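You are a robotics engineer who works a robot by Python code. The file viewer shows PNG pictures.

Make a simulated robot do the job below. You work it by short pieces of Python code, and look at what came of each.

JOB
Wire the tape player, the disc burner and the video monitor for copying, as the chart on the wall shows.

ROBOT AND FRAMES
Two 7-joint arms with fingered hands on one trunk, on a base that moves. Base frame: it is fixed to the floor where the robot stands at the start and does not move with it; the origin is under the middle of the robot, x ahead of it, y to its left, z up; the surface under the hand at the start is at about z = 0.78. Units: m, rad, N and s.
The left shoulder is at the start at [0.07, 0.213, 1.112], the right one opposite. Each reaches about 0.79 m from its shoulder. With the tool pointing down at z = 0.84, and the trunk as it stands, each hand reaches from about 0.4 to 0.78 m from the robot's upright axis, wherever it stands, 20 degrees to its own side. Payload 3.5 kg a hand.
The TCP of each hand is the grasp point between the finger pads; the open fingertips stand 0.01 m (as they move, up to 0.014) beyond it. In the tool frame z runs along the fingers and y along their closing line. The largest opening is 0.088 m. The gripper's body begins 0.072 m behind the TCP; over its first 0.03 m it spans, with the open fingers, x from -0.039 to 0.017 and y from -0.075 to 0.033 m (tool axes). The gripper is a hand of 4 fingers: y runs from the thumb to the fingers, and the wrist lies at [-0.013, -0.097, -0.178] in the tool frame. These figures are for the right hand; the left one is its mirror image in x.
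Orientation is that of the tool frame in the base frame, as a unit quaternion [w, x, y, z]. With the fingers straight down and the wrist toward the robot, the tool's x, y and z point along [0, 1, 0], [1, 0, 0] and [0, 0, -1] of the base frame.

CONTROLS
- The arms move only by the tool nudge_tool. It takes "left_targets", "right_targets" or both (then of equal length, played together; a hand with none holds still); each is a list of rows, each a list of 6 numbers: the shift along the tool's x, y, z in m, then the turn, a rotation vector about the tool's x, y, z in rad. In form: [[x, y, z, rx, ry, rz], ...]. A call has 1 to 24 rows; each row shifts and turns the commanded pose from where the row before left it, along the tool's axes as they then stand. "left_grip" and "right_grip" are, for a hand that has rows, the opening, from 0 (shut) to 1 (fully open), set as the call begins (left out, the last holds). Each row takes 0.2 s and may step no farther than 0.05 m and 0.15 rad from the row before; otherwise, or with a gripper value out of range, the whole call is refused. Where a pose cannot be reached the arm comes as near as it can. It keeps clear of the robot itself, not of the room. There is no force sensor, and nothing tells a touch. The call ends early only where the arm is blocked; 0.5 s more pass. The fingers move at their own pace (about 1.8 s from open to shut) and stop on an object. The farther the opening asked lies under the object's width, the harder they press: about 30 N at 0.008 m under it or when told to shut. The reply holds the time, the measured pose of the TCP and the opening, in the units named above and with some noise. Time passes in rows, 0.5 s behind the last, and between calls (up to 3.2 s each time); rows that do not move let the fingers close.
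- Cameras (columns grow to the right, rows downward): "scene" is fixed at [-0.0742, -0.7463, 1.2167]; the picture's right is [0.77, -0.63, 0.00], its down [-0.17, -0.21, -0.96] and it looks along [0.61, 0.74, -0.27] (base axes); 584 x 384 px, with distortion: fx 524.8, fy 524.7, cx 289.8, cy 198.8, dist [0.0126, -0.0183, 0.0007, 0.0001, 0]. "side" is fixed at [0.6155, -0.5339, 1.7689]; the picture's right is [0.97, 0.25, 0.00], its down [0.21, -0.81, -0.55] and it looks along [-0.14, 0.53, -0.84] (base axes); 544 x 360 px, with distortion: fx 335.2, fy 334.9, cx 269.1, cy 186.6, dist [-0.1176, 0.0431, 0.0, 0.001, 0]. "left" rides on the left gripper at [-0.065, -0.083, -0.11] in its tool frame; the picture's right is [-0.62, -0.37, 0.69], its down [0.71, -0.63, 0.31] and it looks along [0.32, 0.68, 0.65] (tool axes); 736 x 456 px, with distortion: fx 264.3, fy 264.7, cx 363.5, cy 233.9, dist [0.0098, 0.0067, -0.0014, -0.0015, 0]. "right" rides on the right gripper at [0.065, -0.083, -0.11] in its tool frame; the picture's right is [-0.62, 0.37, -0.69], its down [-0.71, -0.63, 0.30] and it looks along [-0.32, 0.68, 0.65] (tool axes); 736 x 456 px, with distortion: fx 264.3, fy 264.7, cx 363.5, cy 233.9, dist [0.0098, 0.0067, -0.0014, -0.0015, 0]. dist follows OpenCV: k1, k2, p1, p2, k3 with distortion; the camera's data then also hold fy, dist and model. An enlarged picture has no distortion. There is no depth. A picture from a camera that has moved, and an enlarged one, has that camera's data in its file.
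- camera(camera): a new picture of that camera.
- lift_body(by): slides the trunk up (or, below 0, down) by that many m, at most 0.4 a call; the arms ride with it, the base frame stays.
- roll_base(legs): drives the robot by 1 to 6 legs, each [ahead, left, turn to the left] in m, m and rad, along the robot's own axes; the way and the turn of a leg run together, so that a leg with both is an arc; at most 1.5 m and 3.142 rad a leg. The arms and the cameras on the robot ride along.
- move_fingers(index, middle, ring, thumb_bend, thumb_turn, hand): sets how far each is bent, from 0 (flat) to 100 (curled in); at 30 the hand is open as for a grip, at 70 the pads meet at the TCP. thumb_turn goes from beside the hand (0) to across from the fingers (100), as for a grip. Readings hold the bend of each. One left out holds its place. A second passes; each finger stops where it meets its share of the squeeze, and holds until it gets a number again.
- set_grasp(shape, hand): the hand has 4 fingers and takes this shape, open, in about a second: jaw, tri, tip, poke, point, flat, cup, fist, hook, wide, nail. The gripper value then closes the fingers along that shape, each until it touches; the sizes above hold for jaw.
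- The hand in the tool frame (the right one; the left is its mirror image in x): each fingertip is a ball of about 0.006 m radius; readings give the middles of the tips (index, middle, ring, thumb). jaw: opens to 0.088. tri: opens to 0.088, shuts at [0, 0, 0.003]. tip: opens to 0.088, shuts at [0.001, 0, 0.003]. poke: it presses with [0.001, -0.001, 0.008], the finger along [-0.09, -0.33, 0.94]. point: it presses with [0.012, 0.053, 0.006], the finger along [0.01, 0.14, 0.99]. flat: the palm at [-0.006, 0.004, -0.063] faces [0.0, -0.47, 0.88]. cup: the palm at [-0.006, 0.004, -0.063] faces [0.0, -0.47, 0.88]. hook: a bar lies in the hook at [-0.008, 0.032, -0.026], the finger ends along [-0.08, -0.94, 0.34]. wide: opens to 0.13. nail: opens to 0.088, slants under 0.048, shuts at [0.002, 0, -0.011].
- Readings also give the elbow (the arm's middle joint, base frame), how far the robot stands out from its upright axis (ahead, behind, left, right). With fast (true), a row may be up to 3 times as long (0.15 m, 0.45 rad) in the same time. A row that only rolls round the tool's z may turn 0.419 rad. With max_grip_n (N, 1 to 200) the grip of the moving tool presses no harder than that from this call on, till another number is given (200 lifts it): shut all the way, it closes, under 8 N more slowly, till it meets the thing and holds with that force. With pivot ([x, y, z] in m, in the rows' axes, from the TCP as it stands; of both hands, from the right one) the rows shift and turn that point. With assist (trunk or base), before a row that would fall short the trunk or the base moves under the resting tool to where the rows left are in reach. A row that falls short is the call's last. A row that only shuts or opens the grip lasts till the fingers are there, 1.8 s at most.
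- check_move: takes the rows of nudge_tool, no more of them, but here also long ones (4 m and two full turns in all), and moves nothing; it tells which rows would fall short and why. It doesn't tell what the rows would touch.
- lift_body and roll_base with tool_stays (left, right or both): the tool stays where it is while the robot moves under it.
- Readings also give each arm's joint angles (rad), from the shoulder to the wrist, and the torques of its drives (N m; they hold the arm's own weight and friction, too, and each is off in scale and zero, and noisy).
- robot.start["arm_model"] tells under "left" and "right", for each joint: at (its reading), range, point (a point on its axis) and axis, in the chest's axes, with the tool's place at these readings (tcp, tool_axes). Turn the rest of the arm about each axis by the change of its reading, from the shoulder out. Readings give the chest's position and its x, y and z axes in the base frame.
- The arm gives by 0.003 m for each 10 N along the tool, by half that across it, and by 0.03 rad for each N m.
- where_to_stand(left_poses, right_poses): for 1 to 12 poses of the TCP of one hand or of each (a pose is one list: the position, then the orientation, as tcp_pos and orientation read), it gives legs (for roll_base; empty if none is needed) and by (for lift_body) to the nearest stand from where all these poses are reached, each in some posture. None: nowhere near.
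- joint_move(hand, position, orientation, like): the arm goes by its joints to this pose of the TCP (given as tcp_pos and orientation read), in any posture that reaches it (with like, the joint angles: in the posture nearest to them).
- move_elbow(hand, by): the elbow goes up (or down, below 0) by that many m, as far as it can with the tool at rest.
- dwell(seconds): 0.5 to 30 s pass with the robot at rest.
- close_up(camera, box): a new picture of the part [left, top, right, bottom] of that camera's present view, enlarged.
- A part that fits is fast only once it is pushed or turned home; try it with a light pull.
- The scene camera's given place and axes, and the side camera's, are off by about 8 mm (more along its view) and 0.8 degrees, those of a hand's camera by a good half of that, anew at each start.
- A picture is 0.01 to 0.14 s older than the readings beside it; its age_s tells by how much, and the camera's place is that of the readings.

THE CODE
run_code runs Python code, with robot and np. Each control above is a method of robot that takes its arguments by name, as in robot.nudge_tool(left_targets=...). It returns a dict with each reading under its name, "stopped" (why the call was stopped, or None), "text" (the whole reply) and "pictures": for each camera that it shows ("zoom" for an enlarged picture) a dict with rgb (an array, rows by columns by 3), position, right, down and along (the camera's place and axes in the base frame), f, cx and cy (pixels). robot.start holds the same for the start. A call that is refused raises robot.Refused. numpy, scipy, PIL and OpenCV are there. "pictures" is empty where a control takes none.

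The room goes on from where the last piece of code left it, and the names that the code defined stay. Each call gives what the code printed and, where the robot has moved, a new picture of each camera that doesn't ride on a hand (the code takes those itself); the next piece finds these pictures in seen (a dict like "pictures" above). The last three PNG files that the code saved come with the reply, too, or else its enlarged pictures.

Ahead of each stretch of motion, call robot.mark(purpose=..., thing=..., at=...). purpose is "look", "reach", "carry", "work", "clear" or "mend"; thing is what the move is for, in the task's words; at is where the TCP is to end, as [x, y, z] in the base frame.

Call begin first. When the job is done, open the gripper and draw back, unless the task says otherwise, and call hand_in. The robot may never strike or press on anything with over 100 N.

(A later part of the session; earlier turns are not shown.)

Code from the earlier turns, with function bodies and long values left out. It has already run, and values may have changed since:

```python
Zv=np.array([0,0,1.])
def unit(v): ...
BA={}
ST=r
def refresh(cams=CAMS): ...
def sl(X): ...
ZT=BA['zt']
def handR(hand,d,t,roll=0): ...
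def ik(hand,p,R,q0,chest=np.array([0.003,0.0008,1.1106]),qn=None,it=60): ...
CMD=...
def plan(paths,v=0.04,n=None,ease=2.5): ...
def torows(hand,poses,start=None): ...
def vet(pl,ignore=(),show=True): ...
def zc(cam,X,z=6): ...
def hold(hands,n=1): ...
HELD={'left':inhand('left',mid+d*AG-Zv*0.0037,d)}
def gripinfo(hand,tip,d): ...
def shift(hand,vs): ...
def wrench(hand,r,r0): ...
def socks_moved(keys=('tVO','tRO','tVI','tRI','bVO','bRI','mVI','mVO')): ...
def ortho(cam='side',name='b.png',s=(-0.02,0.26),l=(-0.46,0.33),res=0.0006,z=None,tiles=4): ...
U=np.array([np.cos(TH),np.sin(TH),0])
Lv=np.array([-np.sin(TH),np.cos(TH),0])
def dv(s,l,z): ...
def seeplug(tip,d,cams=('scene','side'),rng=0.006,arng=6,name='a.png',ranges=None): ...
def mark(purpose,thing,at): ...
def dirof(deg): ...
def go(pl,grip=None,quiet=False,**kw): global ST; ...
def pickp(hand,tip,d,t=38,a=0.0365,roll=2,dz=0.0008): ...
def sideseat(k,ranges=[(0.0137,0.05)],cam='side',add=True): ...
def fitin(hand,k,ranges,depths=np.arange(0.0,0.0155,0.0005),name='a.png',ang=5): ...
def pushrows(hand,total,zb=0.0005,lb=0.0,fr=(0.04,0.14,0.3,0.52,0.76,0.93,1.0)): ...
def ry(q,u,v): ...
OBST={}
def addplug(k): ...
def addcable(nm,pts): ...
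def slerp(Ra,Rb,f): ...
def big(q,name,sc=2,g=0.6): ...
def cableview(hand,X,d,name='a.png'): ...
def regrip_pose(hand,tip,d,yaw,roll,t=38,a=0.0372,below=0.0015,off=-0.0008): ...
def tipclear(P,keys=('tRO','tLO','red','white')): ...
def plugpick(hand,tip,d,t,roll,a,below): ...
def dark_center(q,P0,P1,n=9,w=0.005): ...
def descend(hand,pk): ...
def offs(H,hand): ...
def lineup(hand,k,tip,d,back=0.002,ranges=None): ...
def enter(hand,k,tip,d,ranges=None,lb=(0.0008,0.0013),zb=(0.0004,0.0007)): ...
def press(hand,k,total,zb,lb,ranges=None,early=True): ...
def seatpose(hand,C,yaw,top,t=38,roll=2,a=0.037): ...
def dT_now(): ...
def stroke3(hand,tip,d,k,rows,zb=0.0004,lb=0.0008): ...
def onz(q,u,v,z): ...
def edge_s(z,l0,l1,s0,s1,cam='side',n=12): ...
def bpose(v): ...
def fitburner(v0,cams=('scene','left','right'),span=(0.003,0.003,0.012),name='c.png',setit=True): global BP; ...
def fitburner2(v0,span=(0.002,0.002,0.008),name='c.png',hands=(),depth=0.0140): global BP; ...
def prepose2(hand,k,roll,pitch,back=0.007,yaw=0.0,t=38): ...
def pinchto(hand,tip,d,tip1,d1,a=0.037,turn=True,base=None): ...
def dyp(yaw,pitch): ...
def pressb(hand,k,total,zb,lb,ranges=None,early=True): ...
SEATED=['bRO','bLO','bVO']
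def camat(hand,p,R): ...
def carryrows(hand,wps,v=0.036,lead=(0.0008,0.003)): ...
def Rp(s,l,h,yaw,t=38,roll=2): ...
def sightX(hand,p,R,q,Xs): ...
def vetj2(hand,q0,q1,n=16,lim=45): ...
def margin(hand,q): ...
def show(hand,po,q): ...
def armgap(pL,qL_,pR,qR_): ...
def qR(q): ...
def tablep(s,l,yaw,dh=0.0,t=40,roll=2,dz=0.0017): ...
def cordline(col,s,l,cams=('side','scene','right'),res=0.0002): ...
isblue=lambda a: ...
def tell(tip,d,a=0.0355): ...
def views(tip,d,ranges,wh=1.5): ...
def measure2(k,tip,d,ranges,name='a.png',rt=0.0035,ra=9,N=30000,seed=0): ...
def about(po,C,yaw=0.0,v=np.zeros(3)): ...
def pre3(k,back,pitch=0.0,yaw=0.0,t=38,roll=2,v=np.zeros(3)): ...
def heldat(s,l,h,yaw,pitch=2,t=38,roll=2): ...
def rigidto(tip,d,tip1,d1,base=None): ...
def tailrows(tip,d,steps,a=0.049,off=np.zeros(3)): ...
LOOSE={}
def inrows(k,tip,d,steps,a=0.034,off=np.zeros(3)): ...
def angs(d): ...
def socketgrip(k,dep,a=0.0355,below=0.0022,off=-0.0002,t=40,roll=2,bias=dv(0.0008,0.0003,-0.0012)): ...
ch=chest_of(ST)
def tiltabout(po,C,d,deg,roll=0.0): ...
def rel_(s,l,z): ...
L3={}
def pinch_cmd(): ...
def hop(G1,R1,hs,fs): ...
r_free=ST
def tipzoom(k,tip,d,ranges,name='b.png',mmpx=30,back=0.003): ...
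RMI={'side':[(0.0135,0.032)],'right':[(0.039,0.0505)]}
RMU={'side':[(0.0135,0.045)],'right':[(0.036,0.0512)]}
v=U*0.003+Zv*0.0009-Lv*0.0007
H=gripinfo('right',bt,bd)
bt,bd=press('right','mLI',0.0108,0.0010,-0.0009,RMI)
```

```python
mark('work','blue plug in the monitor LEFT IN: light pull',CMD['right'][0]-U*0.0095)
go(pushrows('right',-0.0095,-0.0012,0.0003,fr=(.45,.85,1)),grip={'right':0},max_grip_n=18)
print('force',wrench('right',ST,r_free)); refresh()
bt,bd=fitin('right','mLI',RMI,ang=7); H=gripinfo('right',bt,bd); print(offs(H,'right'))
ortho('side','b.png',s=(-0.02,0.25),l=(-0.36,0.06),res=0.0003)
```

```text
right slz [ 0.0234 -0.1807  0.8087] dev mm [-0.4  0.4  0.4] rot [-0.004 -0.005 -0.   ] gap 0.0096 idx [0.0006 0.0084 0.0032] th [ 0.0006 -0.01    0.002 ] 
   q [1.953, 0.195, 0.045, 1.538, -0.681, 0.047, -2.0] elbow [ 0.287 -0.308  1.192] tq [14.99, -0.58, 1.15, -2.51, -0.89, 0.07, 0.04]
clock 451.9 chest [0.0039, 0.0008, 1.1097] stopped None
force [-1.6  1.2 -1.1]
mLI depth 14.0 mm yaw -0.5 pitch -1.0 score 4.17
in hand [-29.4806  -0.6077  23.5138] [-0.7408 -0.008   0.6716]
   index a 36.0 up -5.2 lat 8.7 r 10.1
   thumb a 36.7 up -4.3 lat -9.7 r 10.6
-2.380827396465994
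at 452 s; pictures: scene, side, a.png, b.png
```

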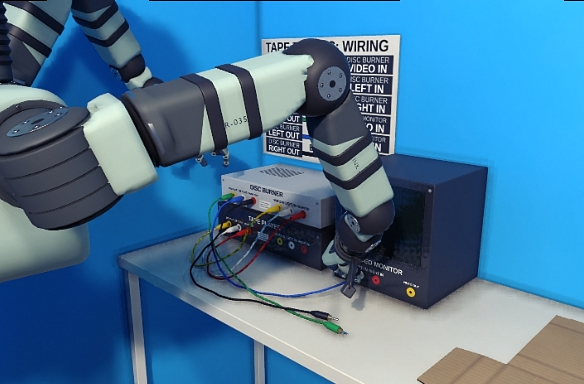

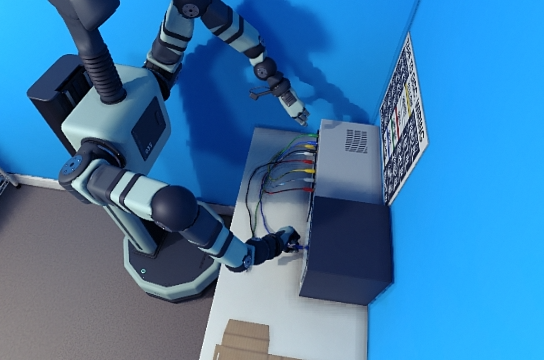

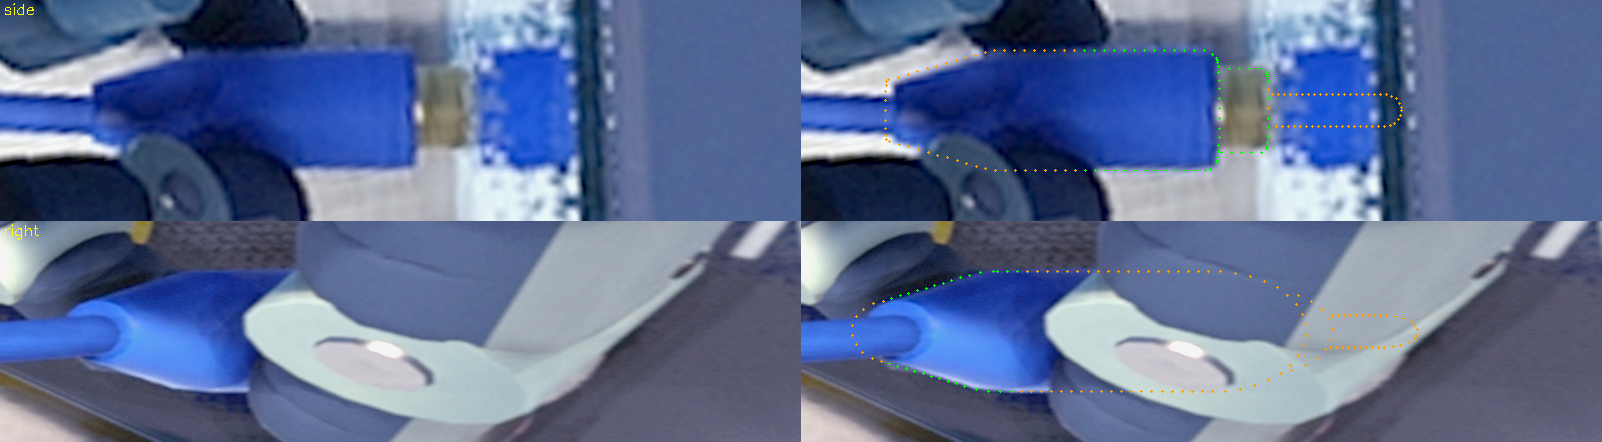

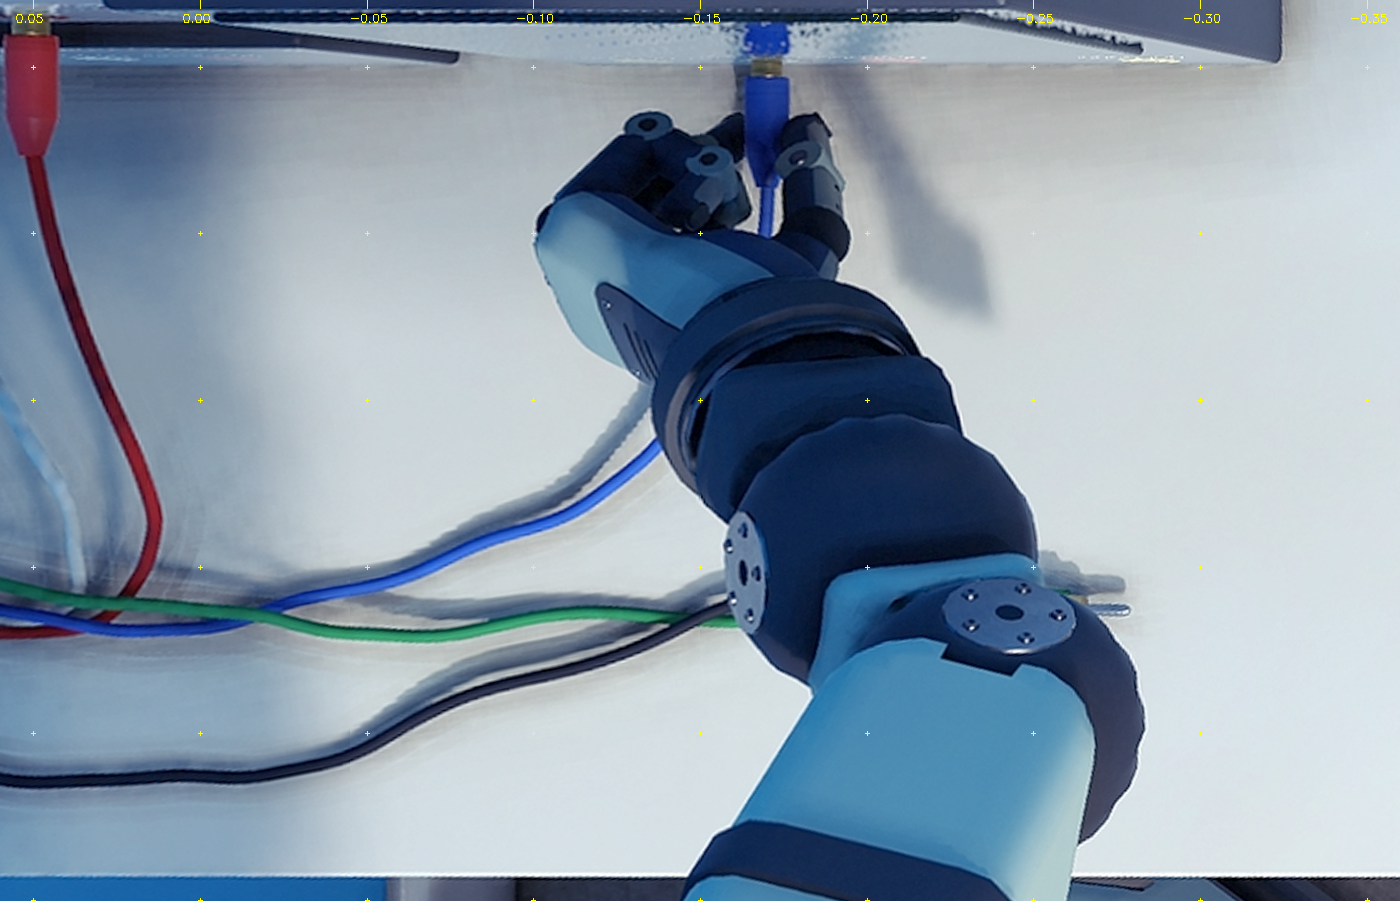

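```python
SEATED.append('mLI'); addplug('mLI'); OBST.pop('red',None)
addcable('blue',[(0.037,-0.181,0.028),(0.06,-0.178,0.024),(0.09,-0.165,0.012),(0.115,-0.138,0.004),(0.14,-0.09,0.003),(0.16,-0.025,0.003)])
kt,kd=seeplug(*LOOSE['black'],cams=('scene',),rng=0.003,arng=4,name='a.png'); gt,gd=seeplug(*LOOSE['green'],cams=('scene',),rng=0.003,arng=4,name='b.png')
kt,kd=L3['black']
pk=pickp('right',kt,kd,t=40,a=0.036,roll=0.7,dz=0.0013)
pk=(pk[0]+dv(0.0012,0.0003,0)+np.cross(Zv,kd)*0.0008,pk[1])
p0,R0=CMD['right']
lead=[(p0+U*0.001+Lv*0.0003,R0),(p0+U*0.001+Lv*0.0003+Zv*0.004,R0),(p0+Zv*0.014-U*0.002,R0)]
keep=CMD['right']; CMD['right']=list(lead[-1])
vias=[Rp(0.05,-0.186,0.056,-12,t=40),Rp(0.105,-0.198,0.055,-45,t=40)]
pl=plan({'right':vias+[(pk[0]+Zv*0.031+U*0.005,slerp(pk[1],R0,0.04)),(pk[0]+Zv*0.018,pk[1])]},v=0.04); CMD['right']=keep
pl['right']=lead+pl['right']; vet(pl)
q=np.array(ST['right_joint angles'])
for po in pl['right']:
    q,e=ik('right',*po,q,ch); print(((sl(po[0])-[0,0,ZT])*1000).round(0),end=' '); show('right',po,q)
print(np.abs(np.array(torows('right',pl['right']))[:,3:]).max(), np.linalg.norm(np.array(torows('right',pl['right']))[:,3:],axis=1).max())
```

```text
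plug tip [ 0.1364 -0.2383  0.7868] yaw -76.2 moved [ 0.1  0.3 -2.6] score 4.81
plug tip [ 0.1627 -0.2804  0.7868] yaw -91.2 moved [-1.3 -0.4  0.8] score 4.76
right 16 rows; ikerr 0.0001 q [ 2.08 -0.23  0.48  2.08  0.96  0.61  0.  ] {'monitor': (13, 0, 0), 'table': (19, 0, 15), 'mLI': (4, 1, 0), 'blue': (13, 12, 0)} | ['every row is in reach']
[  23. -181.   28.]   q [ 1.93  0.2   0.05  1.51 -0.69  0.04 -1.99] marg 0.6 elbow [ 0.284 -0.306  1.189] {'monitor': (13, 0), 'table': (20, 0), 'mLI': (4, 1), 'blue': (13, 12)}
[  23. -181.   32.]   q [ 1.95  0.2   0.05  1.52 -0.68  0.03 -1.99] marg 0.6 elbow [ 0.285 -0.306  1.192] {'monitor': (13, 0), 'table': (24, 0), 'mLI': (4, 1), 'blue': (16, 1)}
[  26. -181.   42.]   q [ 1.98  0.2   0.04  1.56 -0.68  0.03 -1.99] marg 0.6 elbow [ 0.288 -0.306  1.202] {'monitor': (16, 0), 'mLI': (7, 0), 'blue': (15, 0)}
[  30. -181.   45.]   q [ 2.    0.2   0.04  1.6  -0.67  0.06 -1.98] marg 0.6 elbow [ 0.29  -0.305  1.208] {'monitor': (20, 9), 'mLI': (8, 0), 'blue': (15, 0)}
[  41. -183.   54.]   q [ 2.08  0.19  0.04  1.71 -0.6   0.16 -1.93] marg 0.59 elbow [ 0.296 -0.301  1.228] {'mLI': (16, 0), 'blue': (18, 0)}
[  55. -185.   59.]   q [ 2.13  0.18  0.06  1.83 -0.53  0.29 -1.86] marg 0.58 elbow [ 0.302 -0.297  1.243] {'mLI': (22, 0), 'blue': (22, 0)}
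[  67. -187.   59.]   q [ 2.16  0.16  0.08  1.92 -0.44  0.43 -1.77] marg 0.56 elbow [ 0.305 -0.29   1.251] {'blue': (22, 0)}
[  78. -189.   59.]   q [ 2.18  0.13  0.12  2.   -0.34  0.55 -1.65] marg 0.52 elbow [ 0.306 -0.282  1.258] {'blue': (23, 0)}
[  88. -192.   59.]   q [ 2.2   0.1   0.16  2.05 -0.19  0.66 -1.47] marg 0.46 elbow [ 0.307 -0.27   1.264] {}
[  98. -194.   58.]   q [ 2.22  0.05  0.22  2.1   0.01  0.73 -1.24] marg 0.42 elbow [ 0.307 -0.255  1.268] {}
[ 108. -196.   58.]   q [ 2.22  0.    0.3   2.13  0.25  0.77 -0.96] marg 0.39 elbow [ 0.305 -0.238  1.269] {}
[ 117. -198.   56.]   q [ 2.2  -0.05  0.37  2.14  0.49  0.77 -0.68] marg 0.35 elbow [ 0.302 -0.221  1.265] {}
[ 126. -200.   52.]   q [ 2.18 -0.1   0.43  2.13  0.68  0.74 -0.43] marg 0.3 elbow [ 0.298 -0.206  1.258] {}
[ 136. -201.   45.]   q [ 2.14 -0.15  0.47  2.12  0.84  0.69 -0.21] marg 0.25 elbow [ 0.294 -0.19   1.247] {}
[ 144. -201.   35.]   q [ 2.09 -0.2   0.49  2.09  0.95  0.64 -0.05] marg 0.21 elbow [ 0.289 -0.176  1.234] {}
[ 146. -201.   27.]   q [ 2.06 -0.22  0.49  2.07  0.98  0.63 -0.  ] marg 0.19 elbow [ 0.286 -0.171  1.225] {'table': (19, 0)}
0.09451953290810622 0.11568896585637387
at 452 s; pictures: scene, side, a.png, b.png
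```

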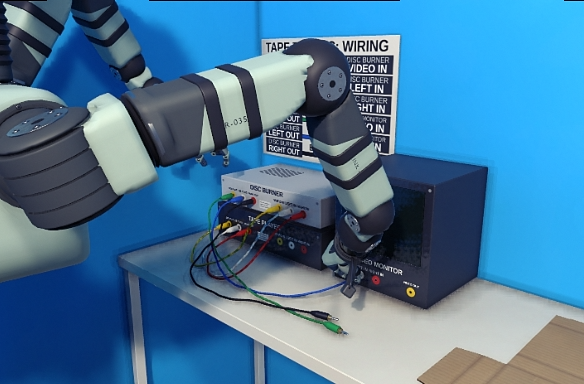

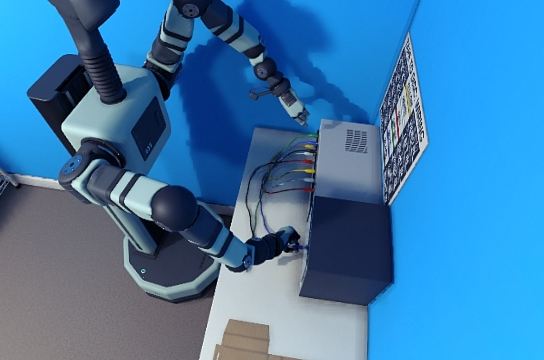

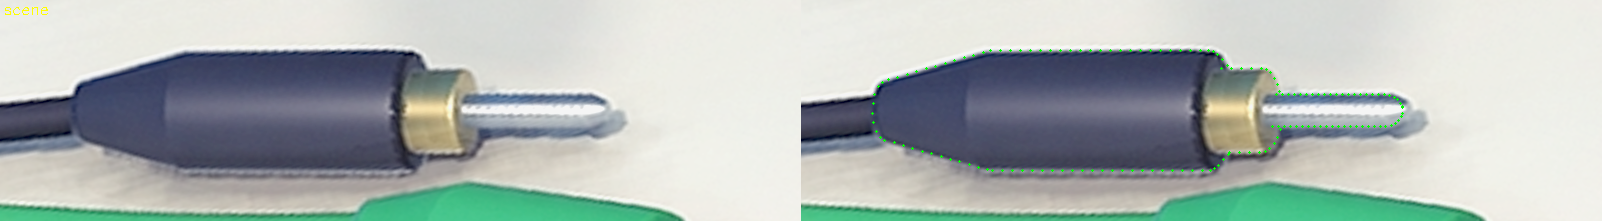

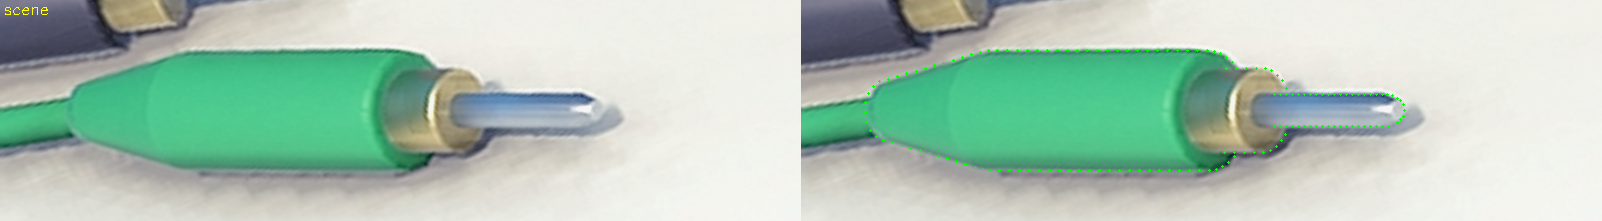

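```python
mark('clear','blue plug',lead[-1][0])
go({'right':pl['right'][:3]},grip={'right':0.2},quiet=True)
mark('reach','free plug of the black cable',pk[0])
go({'right':pl['right'][3:]},grip={'right':0.16})
refresh(); r_free=ST
sideseat('mLI')
kt,kd=measure2(None,kt,kd,{'side':[(0,0.026)],'scene':[(0,0.052)],'right':[(0.02,0.052)]},rt=0.002,ra=5,N=15000); gripinfo('right',kt,kd)
big(zc('right',kt-kd*0.036+Zv*0.005,3),'b.png')
```

```text
right slz [ 0.1472 -0.1998  0.8063] dev mm [ 0.8  1.6 -1.1] rot [-0.005 -0.003 -0.   ] gap 0.0124 idx [0.0005 0.0117 0.0036] th [-0.0004 -0.0126  0.0033] 
   q [2.054, -0.204, 0.511, 2.079, 1.021, 0.632, 0.009] elbow [ 0.289 -0.175  1.224] tq [11.86, 0.86, 1.18, -1.23, 0.83, 0.31, 0.07]
clock 456.0 chest [0.0041, 0.001, 1.1119] stopped None
mLI side axial 0.25 lateral -0.25 mm, angle -0.2, score 5.71
fit [('side', 220, 223, 0.16), ('scene', 328, 377, 0.12), ('right', 174, 189, 0.15)] sd [0.03 0.04 0.03 0.04 0.04]
tip [ 0.1343 -0.2374  0.0046] yaw -70.5 pitch -4.0 pinch [ 0.1461 -0.204   0.0071]
in hand [-18.7104   1.5949  39.1414] [-0.7476  0.0422  0.6628]
   index a 37.5 up 13.9 lat 11.7 r 18.1
   thumb a 38.0 up 14.7 lat -12.6 r 19.3
at 456 s; pictures: scene, side, a.png, b.png
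```

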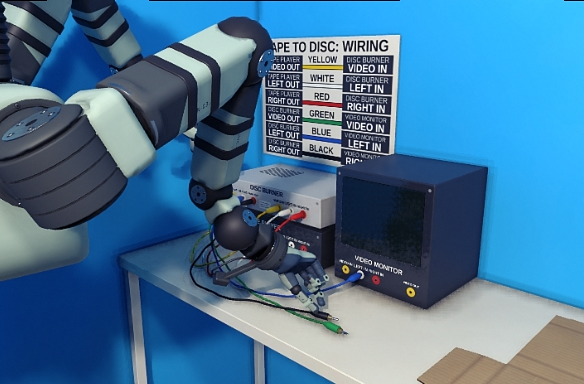

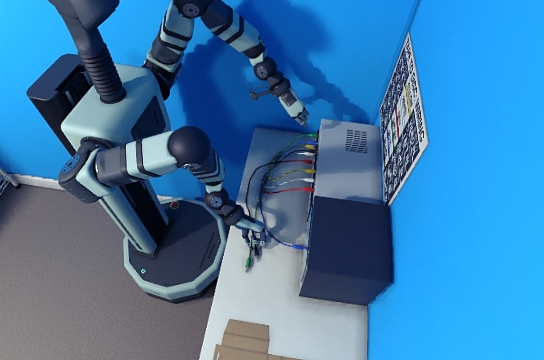

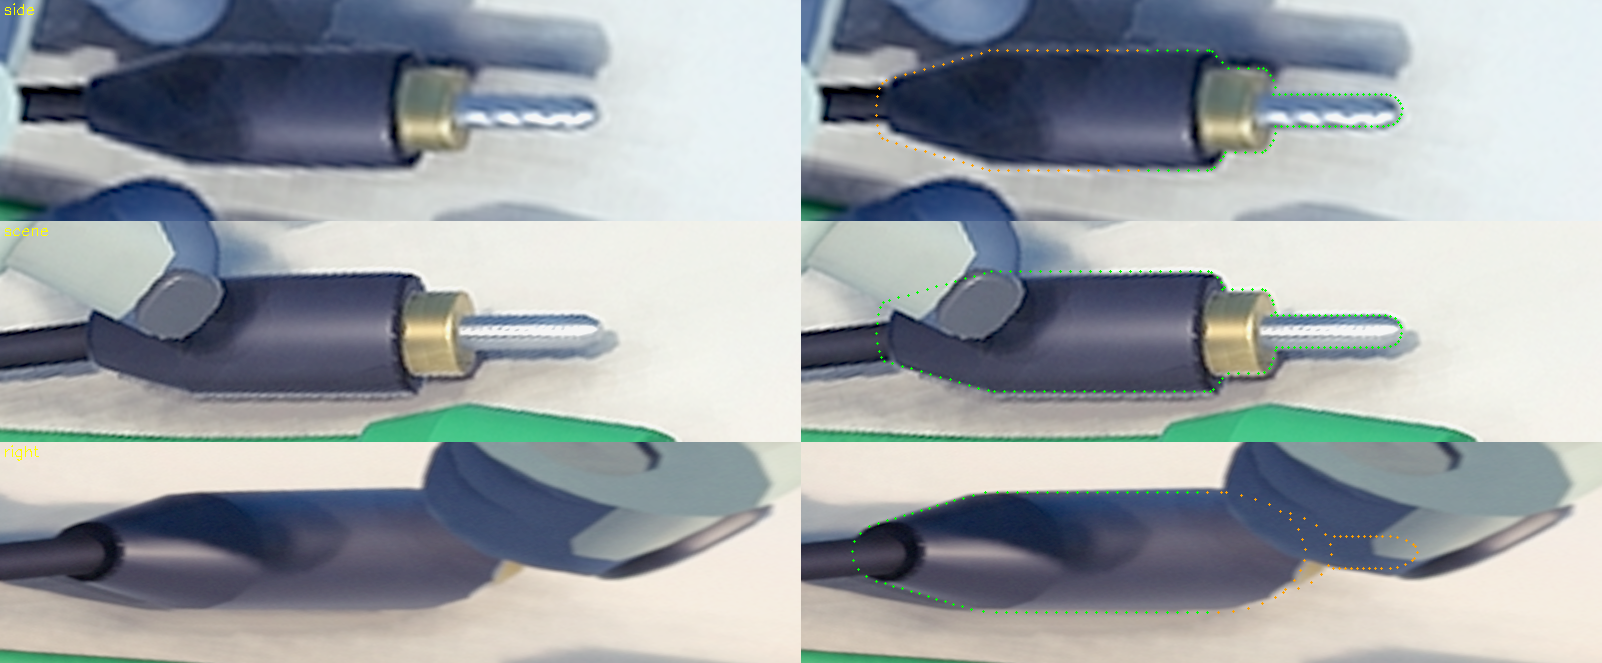

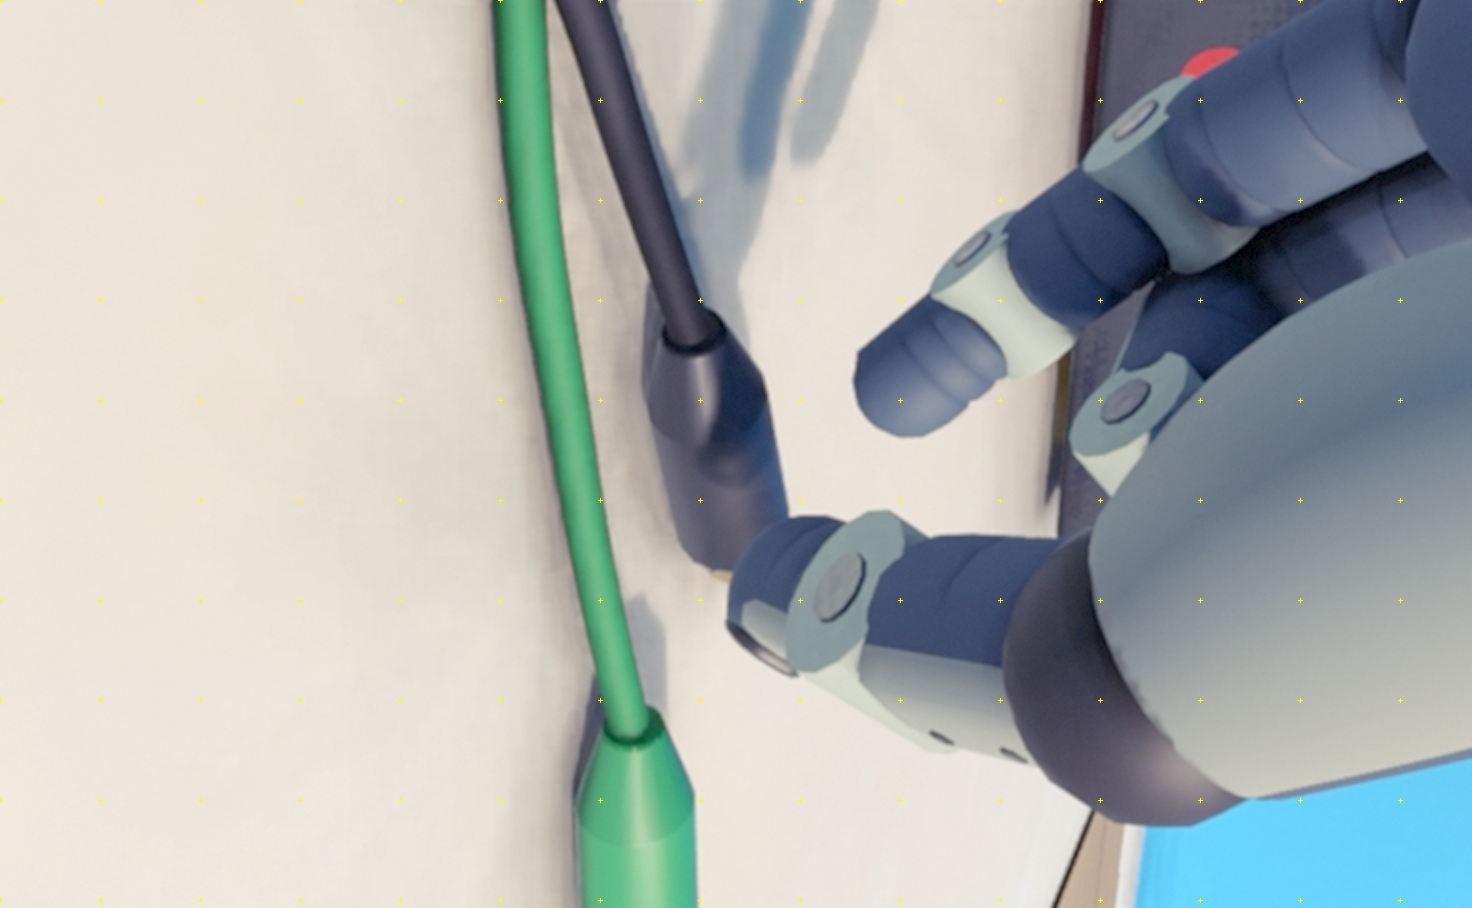

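```python
p0,R0=CMD['right']; lat=np.cross(Zv,kd); lat=unit(lat)
R1=handR('right',dirof(-71.5),40,0.7); G=p0+R0@np.array([0,0,0.0027])+lat*0.0021+dirof(-71)*0.0008-Zv*0.0172
pk=(G-R1@np.array([0,0,0.0027]),R1)
go(descend('right',pk)); print(wrench('right',ST,r_free)); refresh()
RK={'side':[(0,0.028)],'scene':[(0,0.024)],'right':[(0.039,0.052)]}
kt,kd=measure2(None,kt,kd,RK,rt=0.0025,ra=6,N=15000); H=gripinfo('right',kt,kd); print(offs(H,'right'))
big(zc('right',kt-kd*0.036+Zv*0.002,3),'b.png')
```

```text
right slz [ 0.1442 -0.2005  0.7903] dev mm [-0.1  1.   0.2] rot [ 0.001 -0.001 -0.003] gap 0.0124 idx [0.0005 0.0117 0.0036] th [-0.0004 -0.0126  0.0033] 
   q [1.946, -0.194, 0.525, 2.021, 1.119, 0.693, -0.003] elbow [ 0.277 -0.178  1.196] tq [11.22, 0.52, 1.64, -0.81, 0.6, 0.17, 0.01]
clock 457.4 chest [0.0039, -0.0002, 1.1125] stopped None
[-1.6 -0.7 -0.1]
fit [('side', 227, 232, 0.19), ('scene', 200, 212, 0.08), ('right', 87, 97, 0.08)] sd [0.03 0.04 0.03 0.04 0.03]
tip [ 0.1333 -0.2372  0.0044] yaw -69.1 pitch -4.4 pinch [ 0.1459 -0.2041  0.0071]
in hand [-26.6231   0.3742  27.2055] [-0.7131  0.0446  0.6996]
   index a 35.4 up -2.1 lat 12.9 r 13.1
   thumb a 36.0 up -1.3 lat -11.4 r 11.5
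0.7756247254418271
at 457 s; pictures: scene, side, a.png, b.png
```

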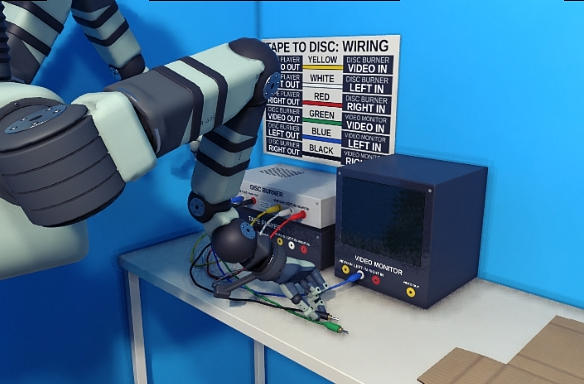

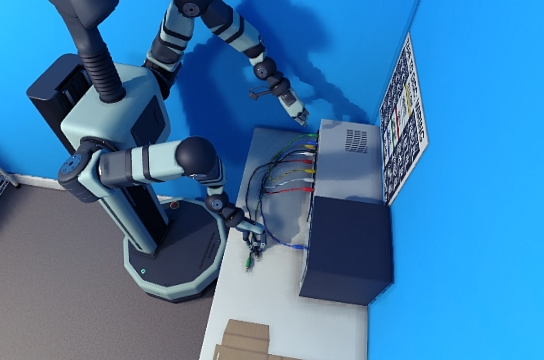

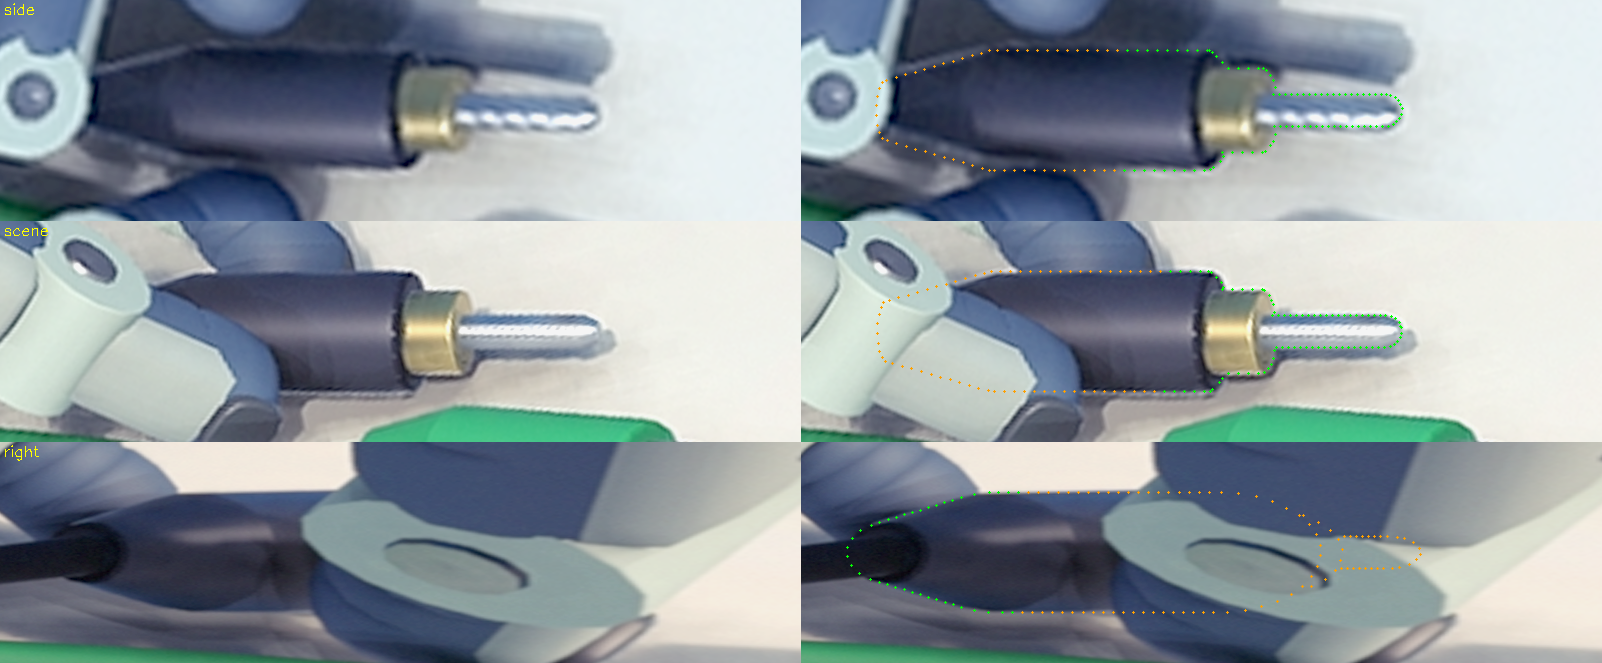

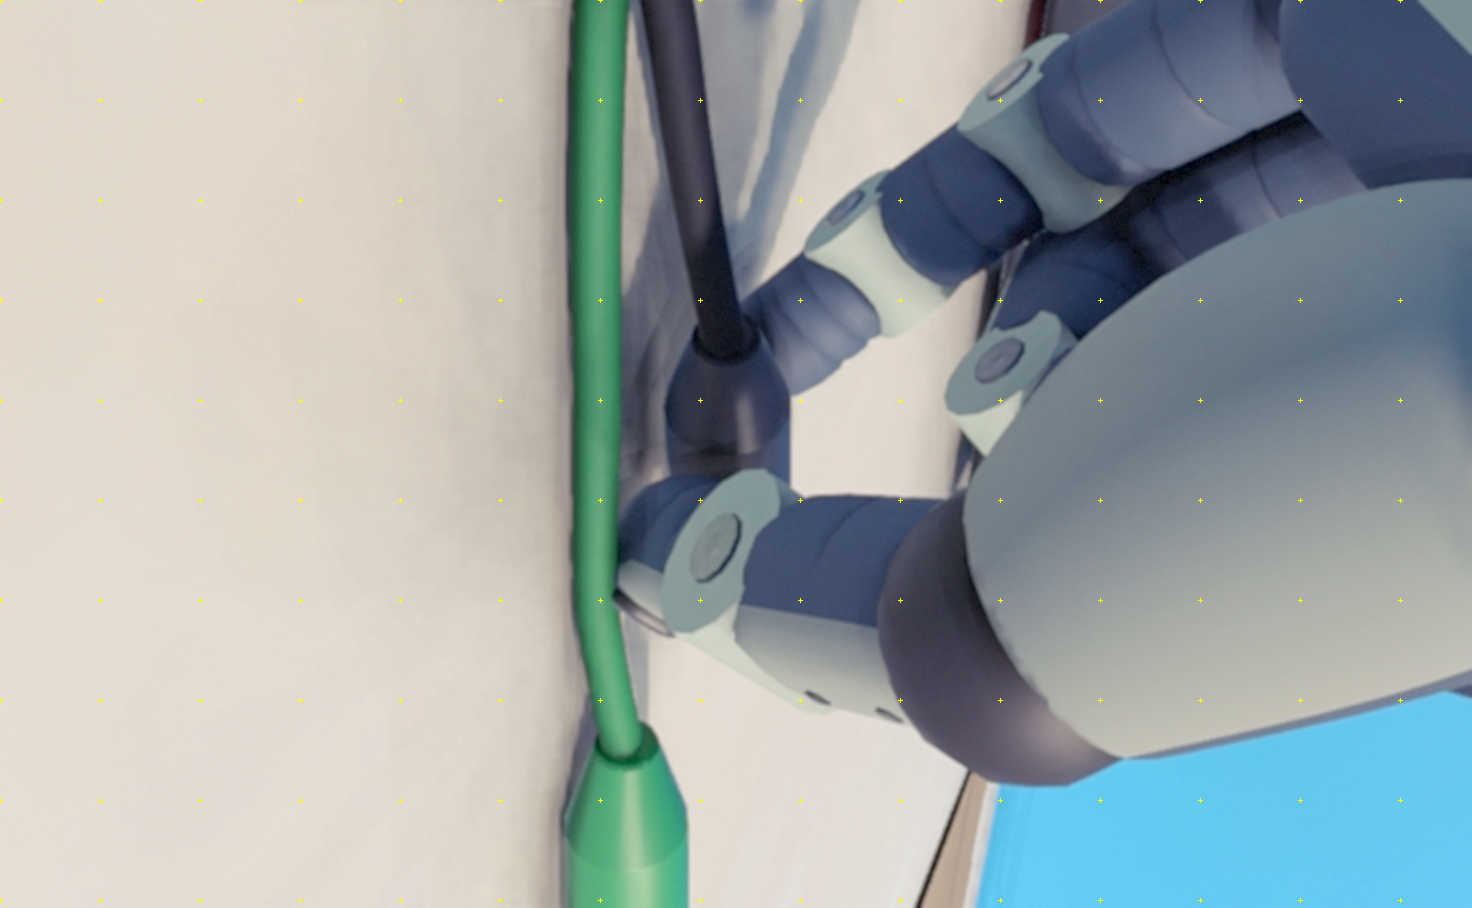

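```python
v=-Zv*0.0005-lat*0.0003
go(shift('right',[v,v]),grip={'right':0},max_grip_n=6); print(wrench('right',ST,r_free)); refresh()
kt,kd=measure2(None,kt,kd,RK,rt=0.002,ra=6,N=15000); H=gripinfo('right',kt,kd); print(offs(H,'right'))
```

```text
right slz [ 0.1443 -0.2005  0.7903] dev mm [-0.3  1.1  0.7] rot [ 0.001 -0.001 -0.003] gap 0.0089 idx [0.002  0.0102 0.0035] th [-0.0002 -0.0111  0.0021] 
   q [1.946, -0.194, 0.525, 2.021, 1.119, 0.693, -0.003] elbow [ 0.277 -0.178  1.196] tq [12.08, 0.74, 1.63, -0.94, 0.66, 0.24, 0.03]
clock 458.7 chest [0.0039, -0.0003, 1.1125] stopped None
[-1.4 -0.9 -0.8]
fit [('side', 230, 232, 0.19), ('scene', 203, 212, 0.08), ('right', 85, 95, 0.11)] sd [0.04 0.04 0.03 0.06 0.03]
tip [ 0.1329 -0.2374  0.0055] yaw -69.4 pitch -1.2 pinch [ 0.1454 -0.2041  0.0063]
in hand [-27.8193   0.7396  26.5308] [-0.7517  0.0387  0.6583]
   index a 37.2 up -2.3 lat 10.9 r 11.2
   thumb a 37.3 up 0.2 lat -10.4 r 10.4
1.6295161572799575
at 459 s; pictures: scene, side, a.png
```

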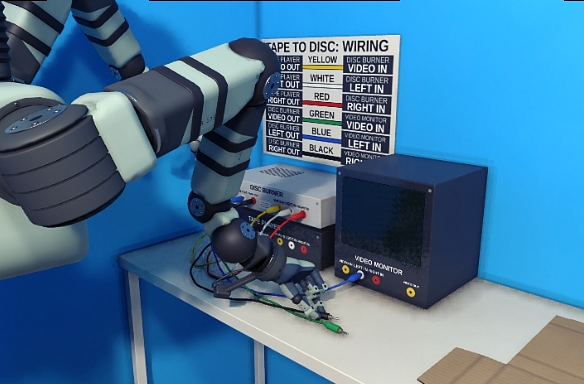

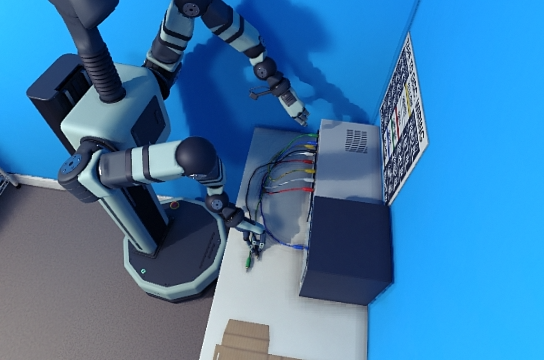

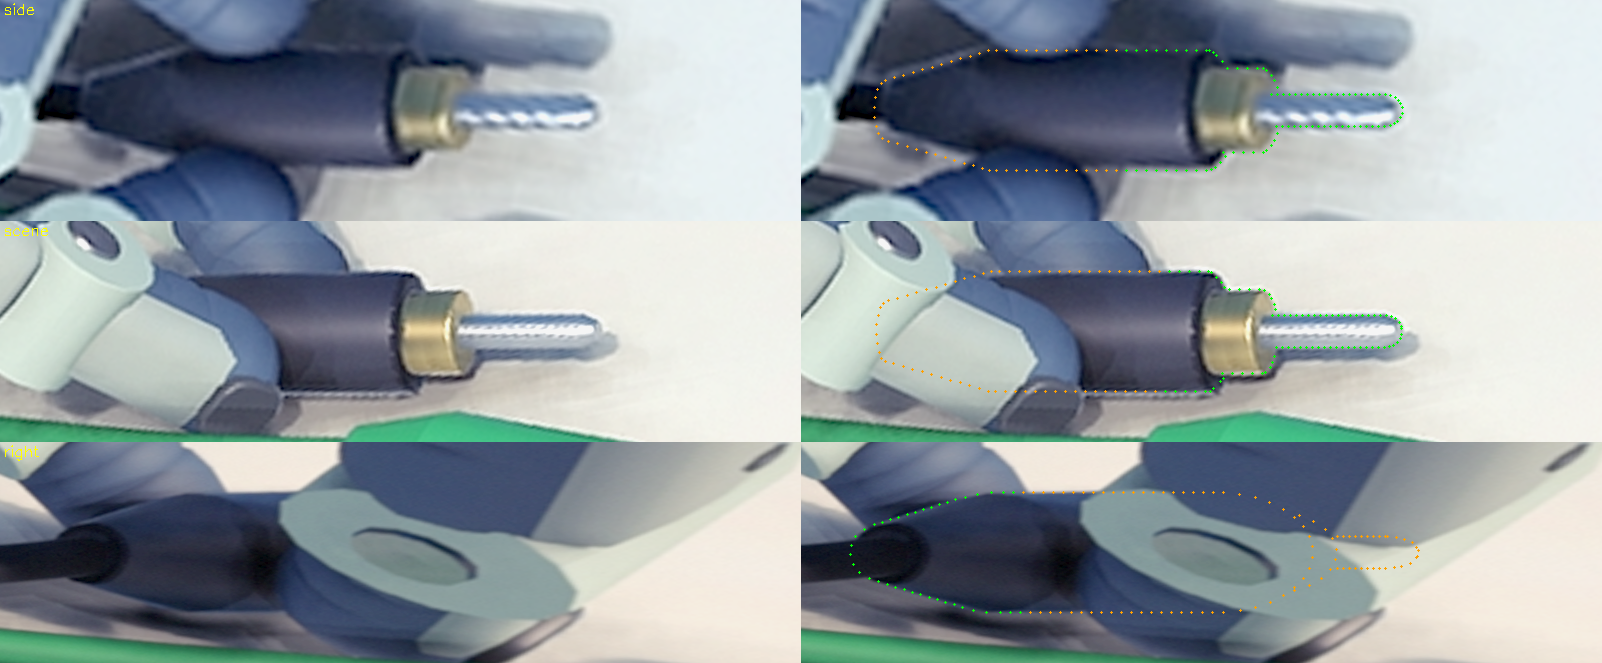

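```python
HELD['right']=H; S=BA['sock']['mRI']
fin=pre3('mRI',0.0055,pitch=-1,yaw=3.5,t=41,roll=1.2,v=Lv*0.0017+Zv*0.0012)
wps=[heldat(0.112,-0.238,0.026,-55,pitch=-1,t=41,roll=1.0),heldat(0.062,-0.228,0.034,-22,pitch=-1,t=41,roll=1.2),pre3('mRI',0.019,pitch=-1,yaw=0,t=41,roll=1.2,v=Zv*0.003+Lv*0.0005),fin]
pl=carryrows('right',wps,v=0.04,lead=(0.003,0.009)); vet(pl)
q=np.array(ST['right_joint angles'])
for po in pl['right']:
    q,e=ik('right',*po,q,ch); print(((sl(po[0]+po[1]@H[0])-[0,0,ZT])*1000).round(0),'%.0f'%angs(po[1]@H[1])[0],end=' '); show('right',po,q)
home=pre3('mRI',-0.014,t=41,roll=1.5); show('right',home,ik('right',*home,q,ch)[0])
print(np.linalg.norm(np.array(torows('right',pl['right']))[:,3:],axis=1).max())
```

```text
right 15 rows; ikerr 0.0001 q [ 1.96  0.22 -0.09  1.55 -0.83 -0.   -2.02] {'monitor': (34, 1, 14), 'table': (5, 0, 0), 'mLI': (11, 0, 14), 'blue': (10, 2, 14)} | ['every row is in reach']
[ 132. -238.    9.] -69   q [ 1.95 -0.18  0.53  2.02  1.1   0.69 -0.02] marg 0.22 elbow [ 0.275 -0.181  1.197] {'table': (5, 0), 'blue': (23, 3)}
[ 132. -238.   15.] -69   q [ 1.97 -0.18  0.54  2.04  1.1   0.68 -0.03] marg 0.22 elbow [ 0.277 -0.182  1.203] {'table': (11, 0)}
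[ 130. -238.   17.] -68   q [ 1.98 -0.17  0.53  2.05  1.08  0.71 -0.06] marg 0.24 elbow [ 0.277 -0.186  1.206] {'table': (12, 0)}
[ 123. -238.   21.] -63   q [ 2.02 -0.12  0.5   2.09  0.97  0.78 -0.21] marg 0.28 elbow [ 0.279 -0.2    1.216] {'table': (17, 0)}
[ 113. -238.   26.] -56   q [ 2.06 -0.05  0.45  2.12  0.77  0.86 -0.46] marg 0.36 elbow [ 0.283 -0.222  1.228] {'table': (21, 0)}
[ 104. -237.   28.] -49   q [ 2.1   0.02  0.36  2.14  0.46  0.9  -0.79] marg 0.37 elbow [ 0.29  -0.244  1.239] {'table': (23, 0)}
[  94. -236.   30.] -43   q [ 2.13  0.06  0.23  2.15  0.1   0.89 -1.14] marg 0.37 elbow [ 0.295 -0.259  1.247] {}
[  84. -234.   32.] -36   q [ 2.14  0.1   0.11  2.12 -0.21  0.82 -1.44] marg 0.39 elbow [ 0.298 -0.272  1.247] {}
[  74. -231.   33.] -30   q [ 2.13  0.13  0.03  2.08 -0.43  0.72 -1.66] marg 0.43 elbow [ 0.299 -0.284  1.244] {}
[  64. -228.   34.] -23   q [ 2.12  0.16 -0.02  2.02 -0.56  0.59 -1.81] marg 0.49 elbow [ 0.299 -0.294  1.239] {}
[  53. -225.   34.] -16   q [ 2.1   0.18 -0.06  1.95 -0.66  0.46 -1.92] marg 0.56 elbow [ 0.299 -0.302  1.233] {'blue': (21, 0)}
[  41. -222.   33.] -10   q [ 2.07  0.2  -0.08  1.86 -0.73  0.31 -1.99] marg 0.6 elbow [ 0.297 -0.308  1.225] {'blue': (17, 0)}
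[  27. -218.   32.] -3   q [ 2.03  0.21 -0.1   1.73 -0.78  0.17 -2.02] marg 0.61 elbow [ 0.294 -0.313  1.214] {'mLI': (22, 0), 'blue': (14, 0)}
[  12. -216.   30.] 2   q [ 1.98  0.22 -0.1   1.6  -0.82  0.04 -2.03] marg 0.62 elbow [ 0.291 -0.316  1.201] {'mLI': (13, 0), 'blue': (12, 2)}
[   5. -216.   29.] 4   q [ 1.96  0.23 -0.09  1.55 -0.83 -0.   -2.02] marg 0.63 elbow [ 0.289 -0.317  1.195] {'table': (24, 0), 'mLI': (11, 0), 'blue': (10, 2)}
  q [ 1.94  0.21 -0.06  1.5  -0.78  0.04 -1.96] marg 0.61 elbow [ 0.286 -0.312  1.19 ] {'monitor': (14, 0), 'table': (22, 0), 'mLI': (2, 2), 'blue': (6, 2)}
0.11511937602341563
at 459 s; pictures: scene, side
```

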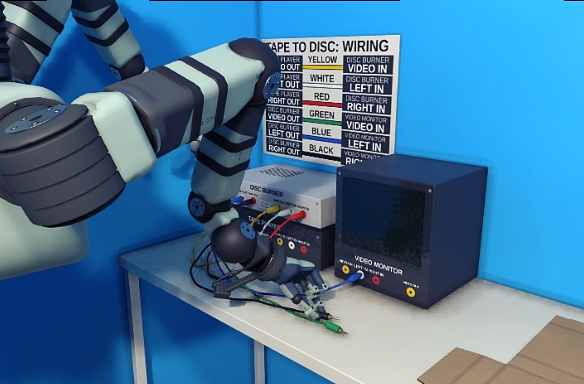

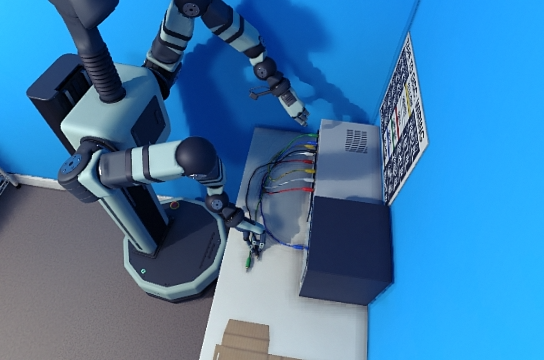

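```python
pl=carryrows('right',wps,v=0.037,lead=(0.003,0.009)); print(len(pl['right']))
mark('carry','black plug to the monitor RIGHT IN',fin[0])
go(pl); refresh(); r_free=ST
RKS={'side':[(0,0.03)],'scene':[(0,0.0125)],'right':[(0.039,0.0505)]}
kt,kd=measure2('mRI',S-U*0.0055,dirof(-1),RKS,rt=0.004,ra=10); H=gripinfo('right',kt,kd); print(offs(H,'right')); tipzoom('mRI',kt,kd,RKS,back=0.005)
```

```text
16
right slz [ 0.0441 -0.218   0.8111] dev mm [ 0.5 -0.8 -0.9] rot [-0.003 -0.002  0.004] gap 0.0081 idx [0.0009 0.0092 0.003 ] th [ 0.     -0.0101  0.0015] 
   q [1.974, 0.232, -0.087, 1.569, -0.82, 0.0, -2.037] elbow [ 0.291 -0.319  1.198] tq [13.93, -2.0, 1.12, -3.13, -1.03, 0.3, 0.04]
clock 462.7 chest [0.0037, -0.0003, 1.1127] stopped None
fit [('side', 267, 273, 0.14), ('scene', 67, 85, 0.17), ('right', 63, 72, 0.18)] sd [0.03 0.05 0.07 0.06 0.05]
tip vs mRI (s,l,z) mm [ 8.69 -0.93 -2.89] yaw/pitch deg [ 2.2 -4.3]
in hand [-25.1252  -1.164   27.5255] [-0.712   0.0143  0.702 ]
   index a 35.6 up -0.8 lat 10.9 r 10.9
   thumb a 36.3 up 0.9 lat -8.4 r 8.5
1.9597115465066242
at 463 s; pictures: scene, side, a.png, b.png
```

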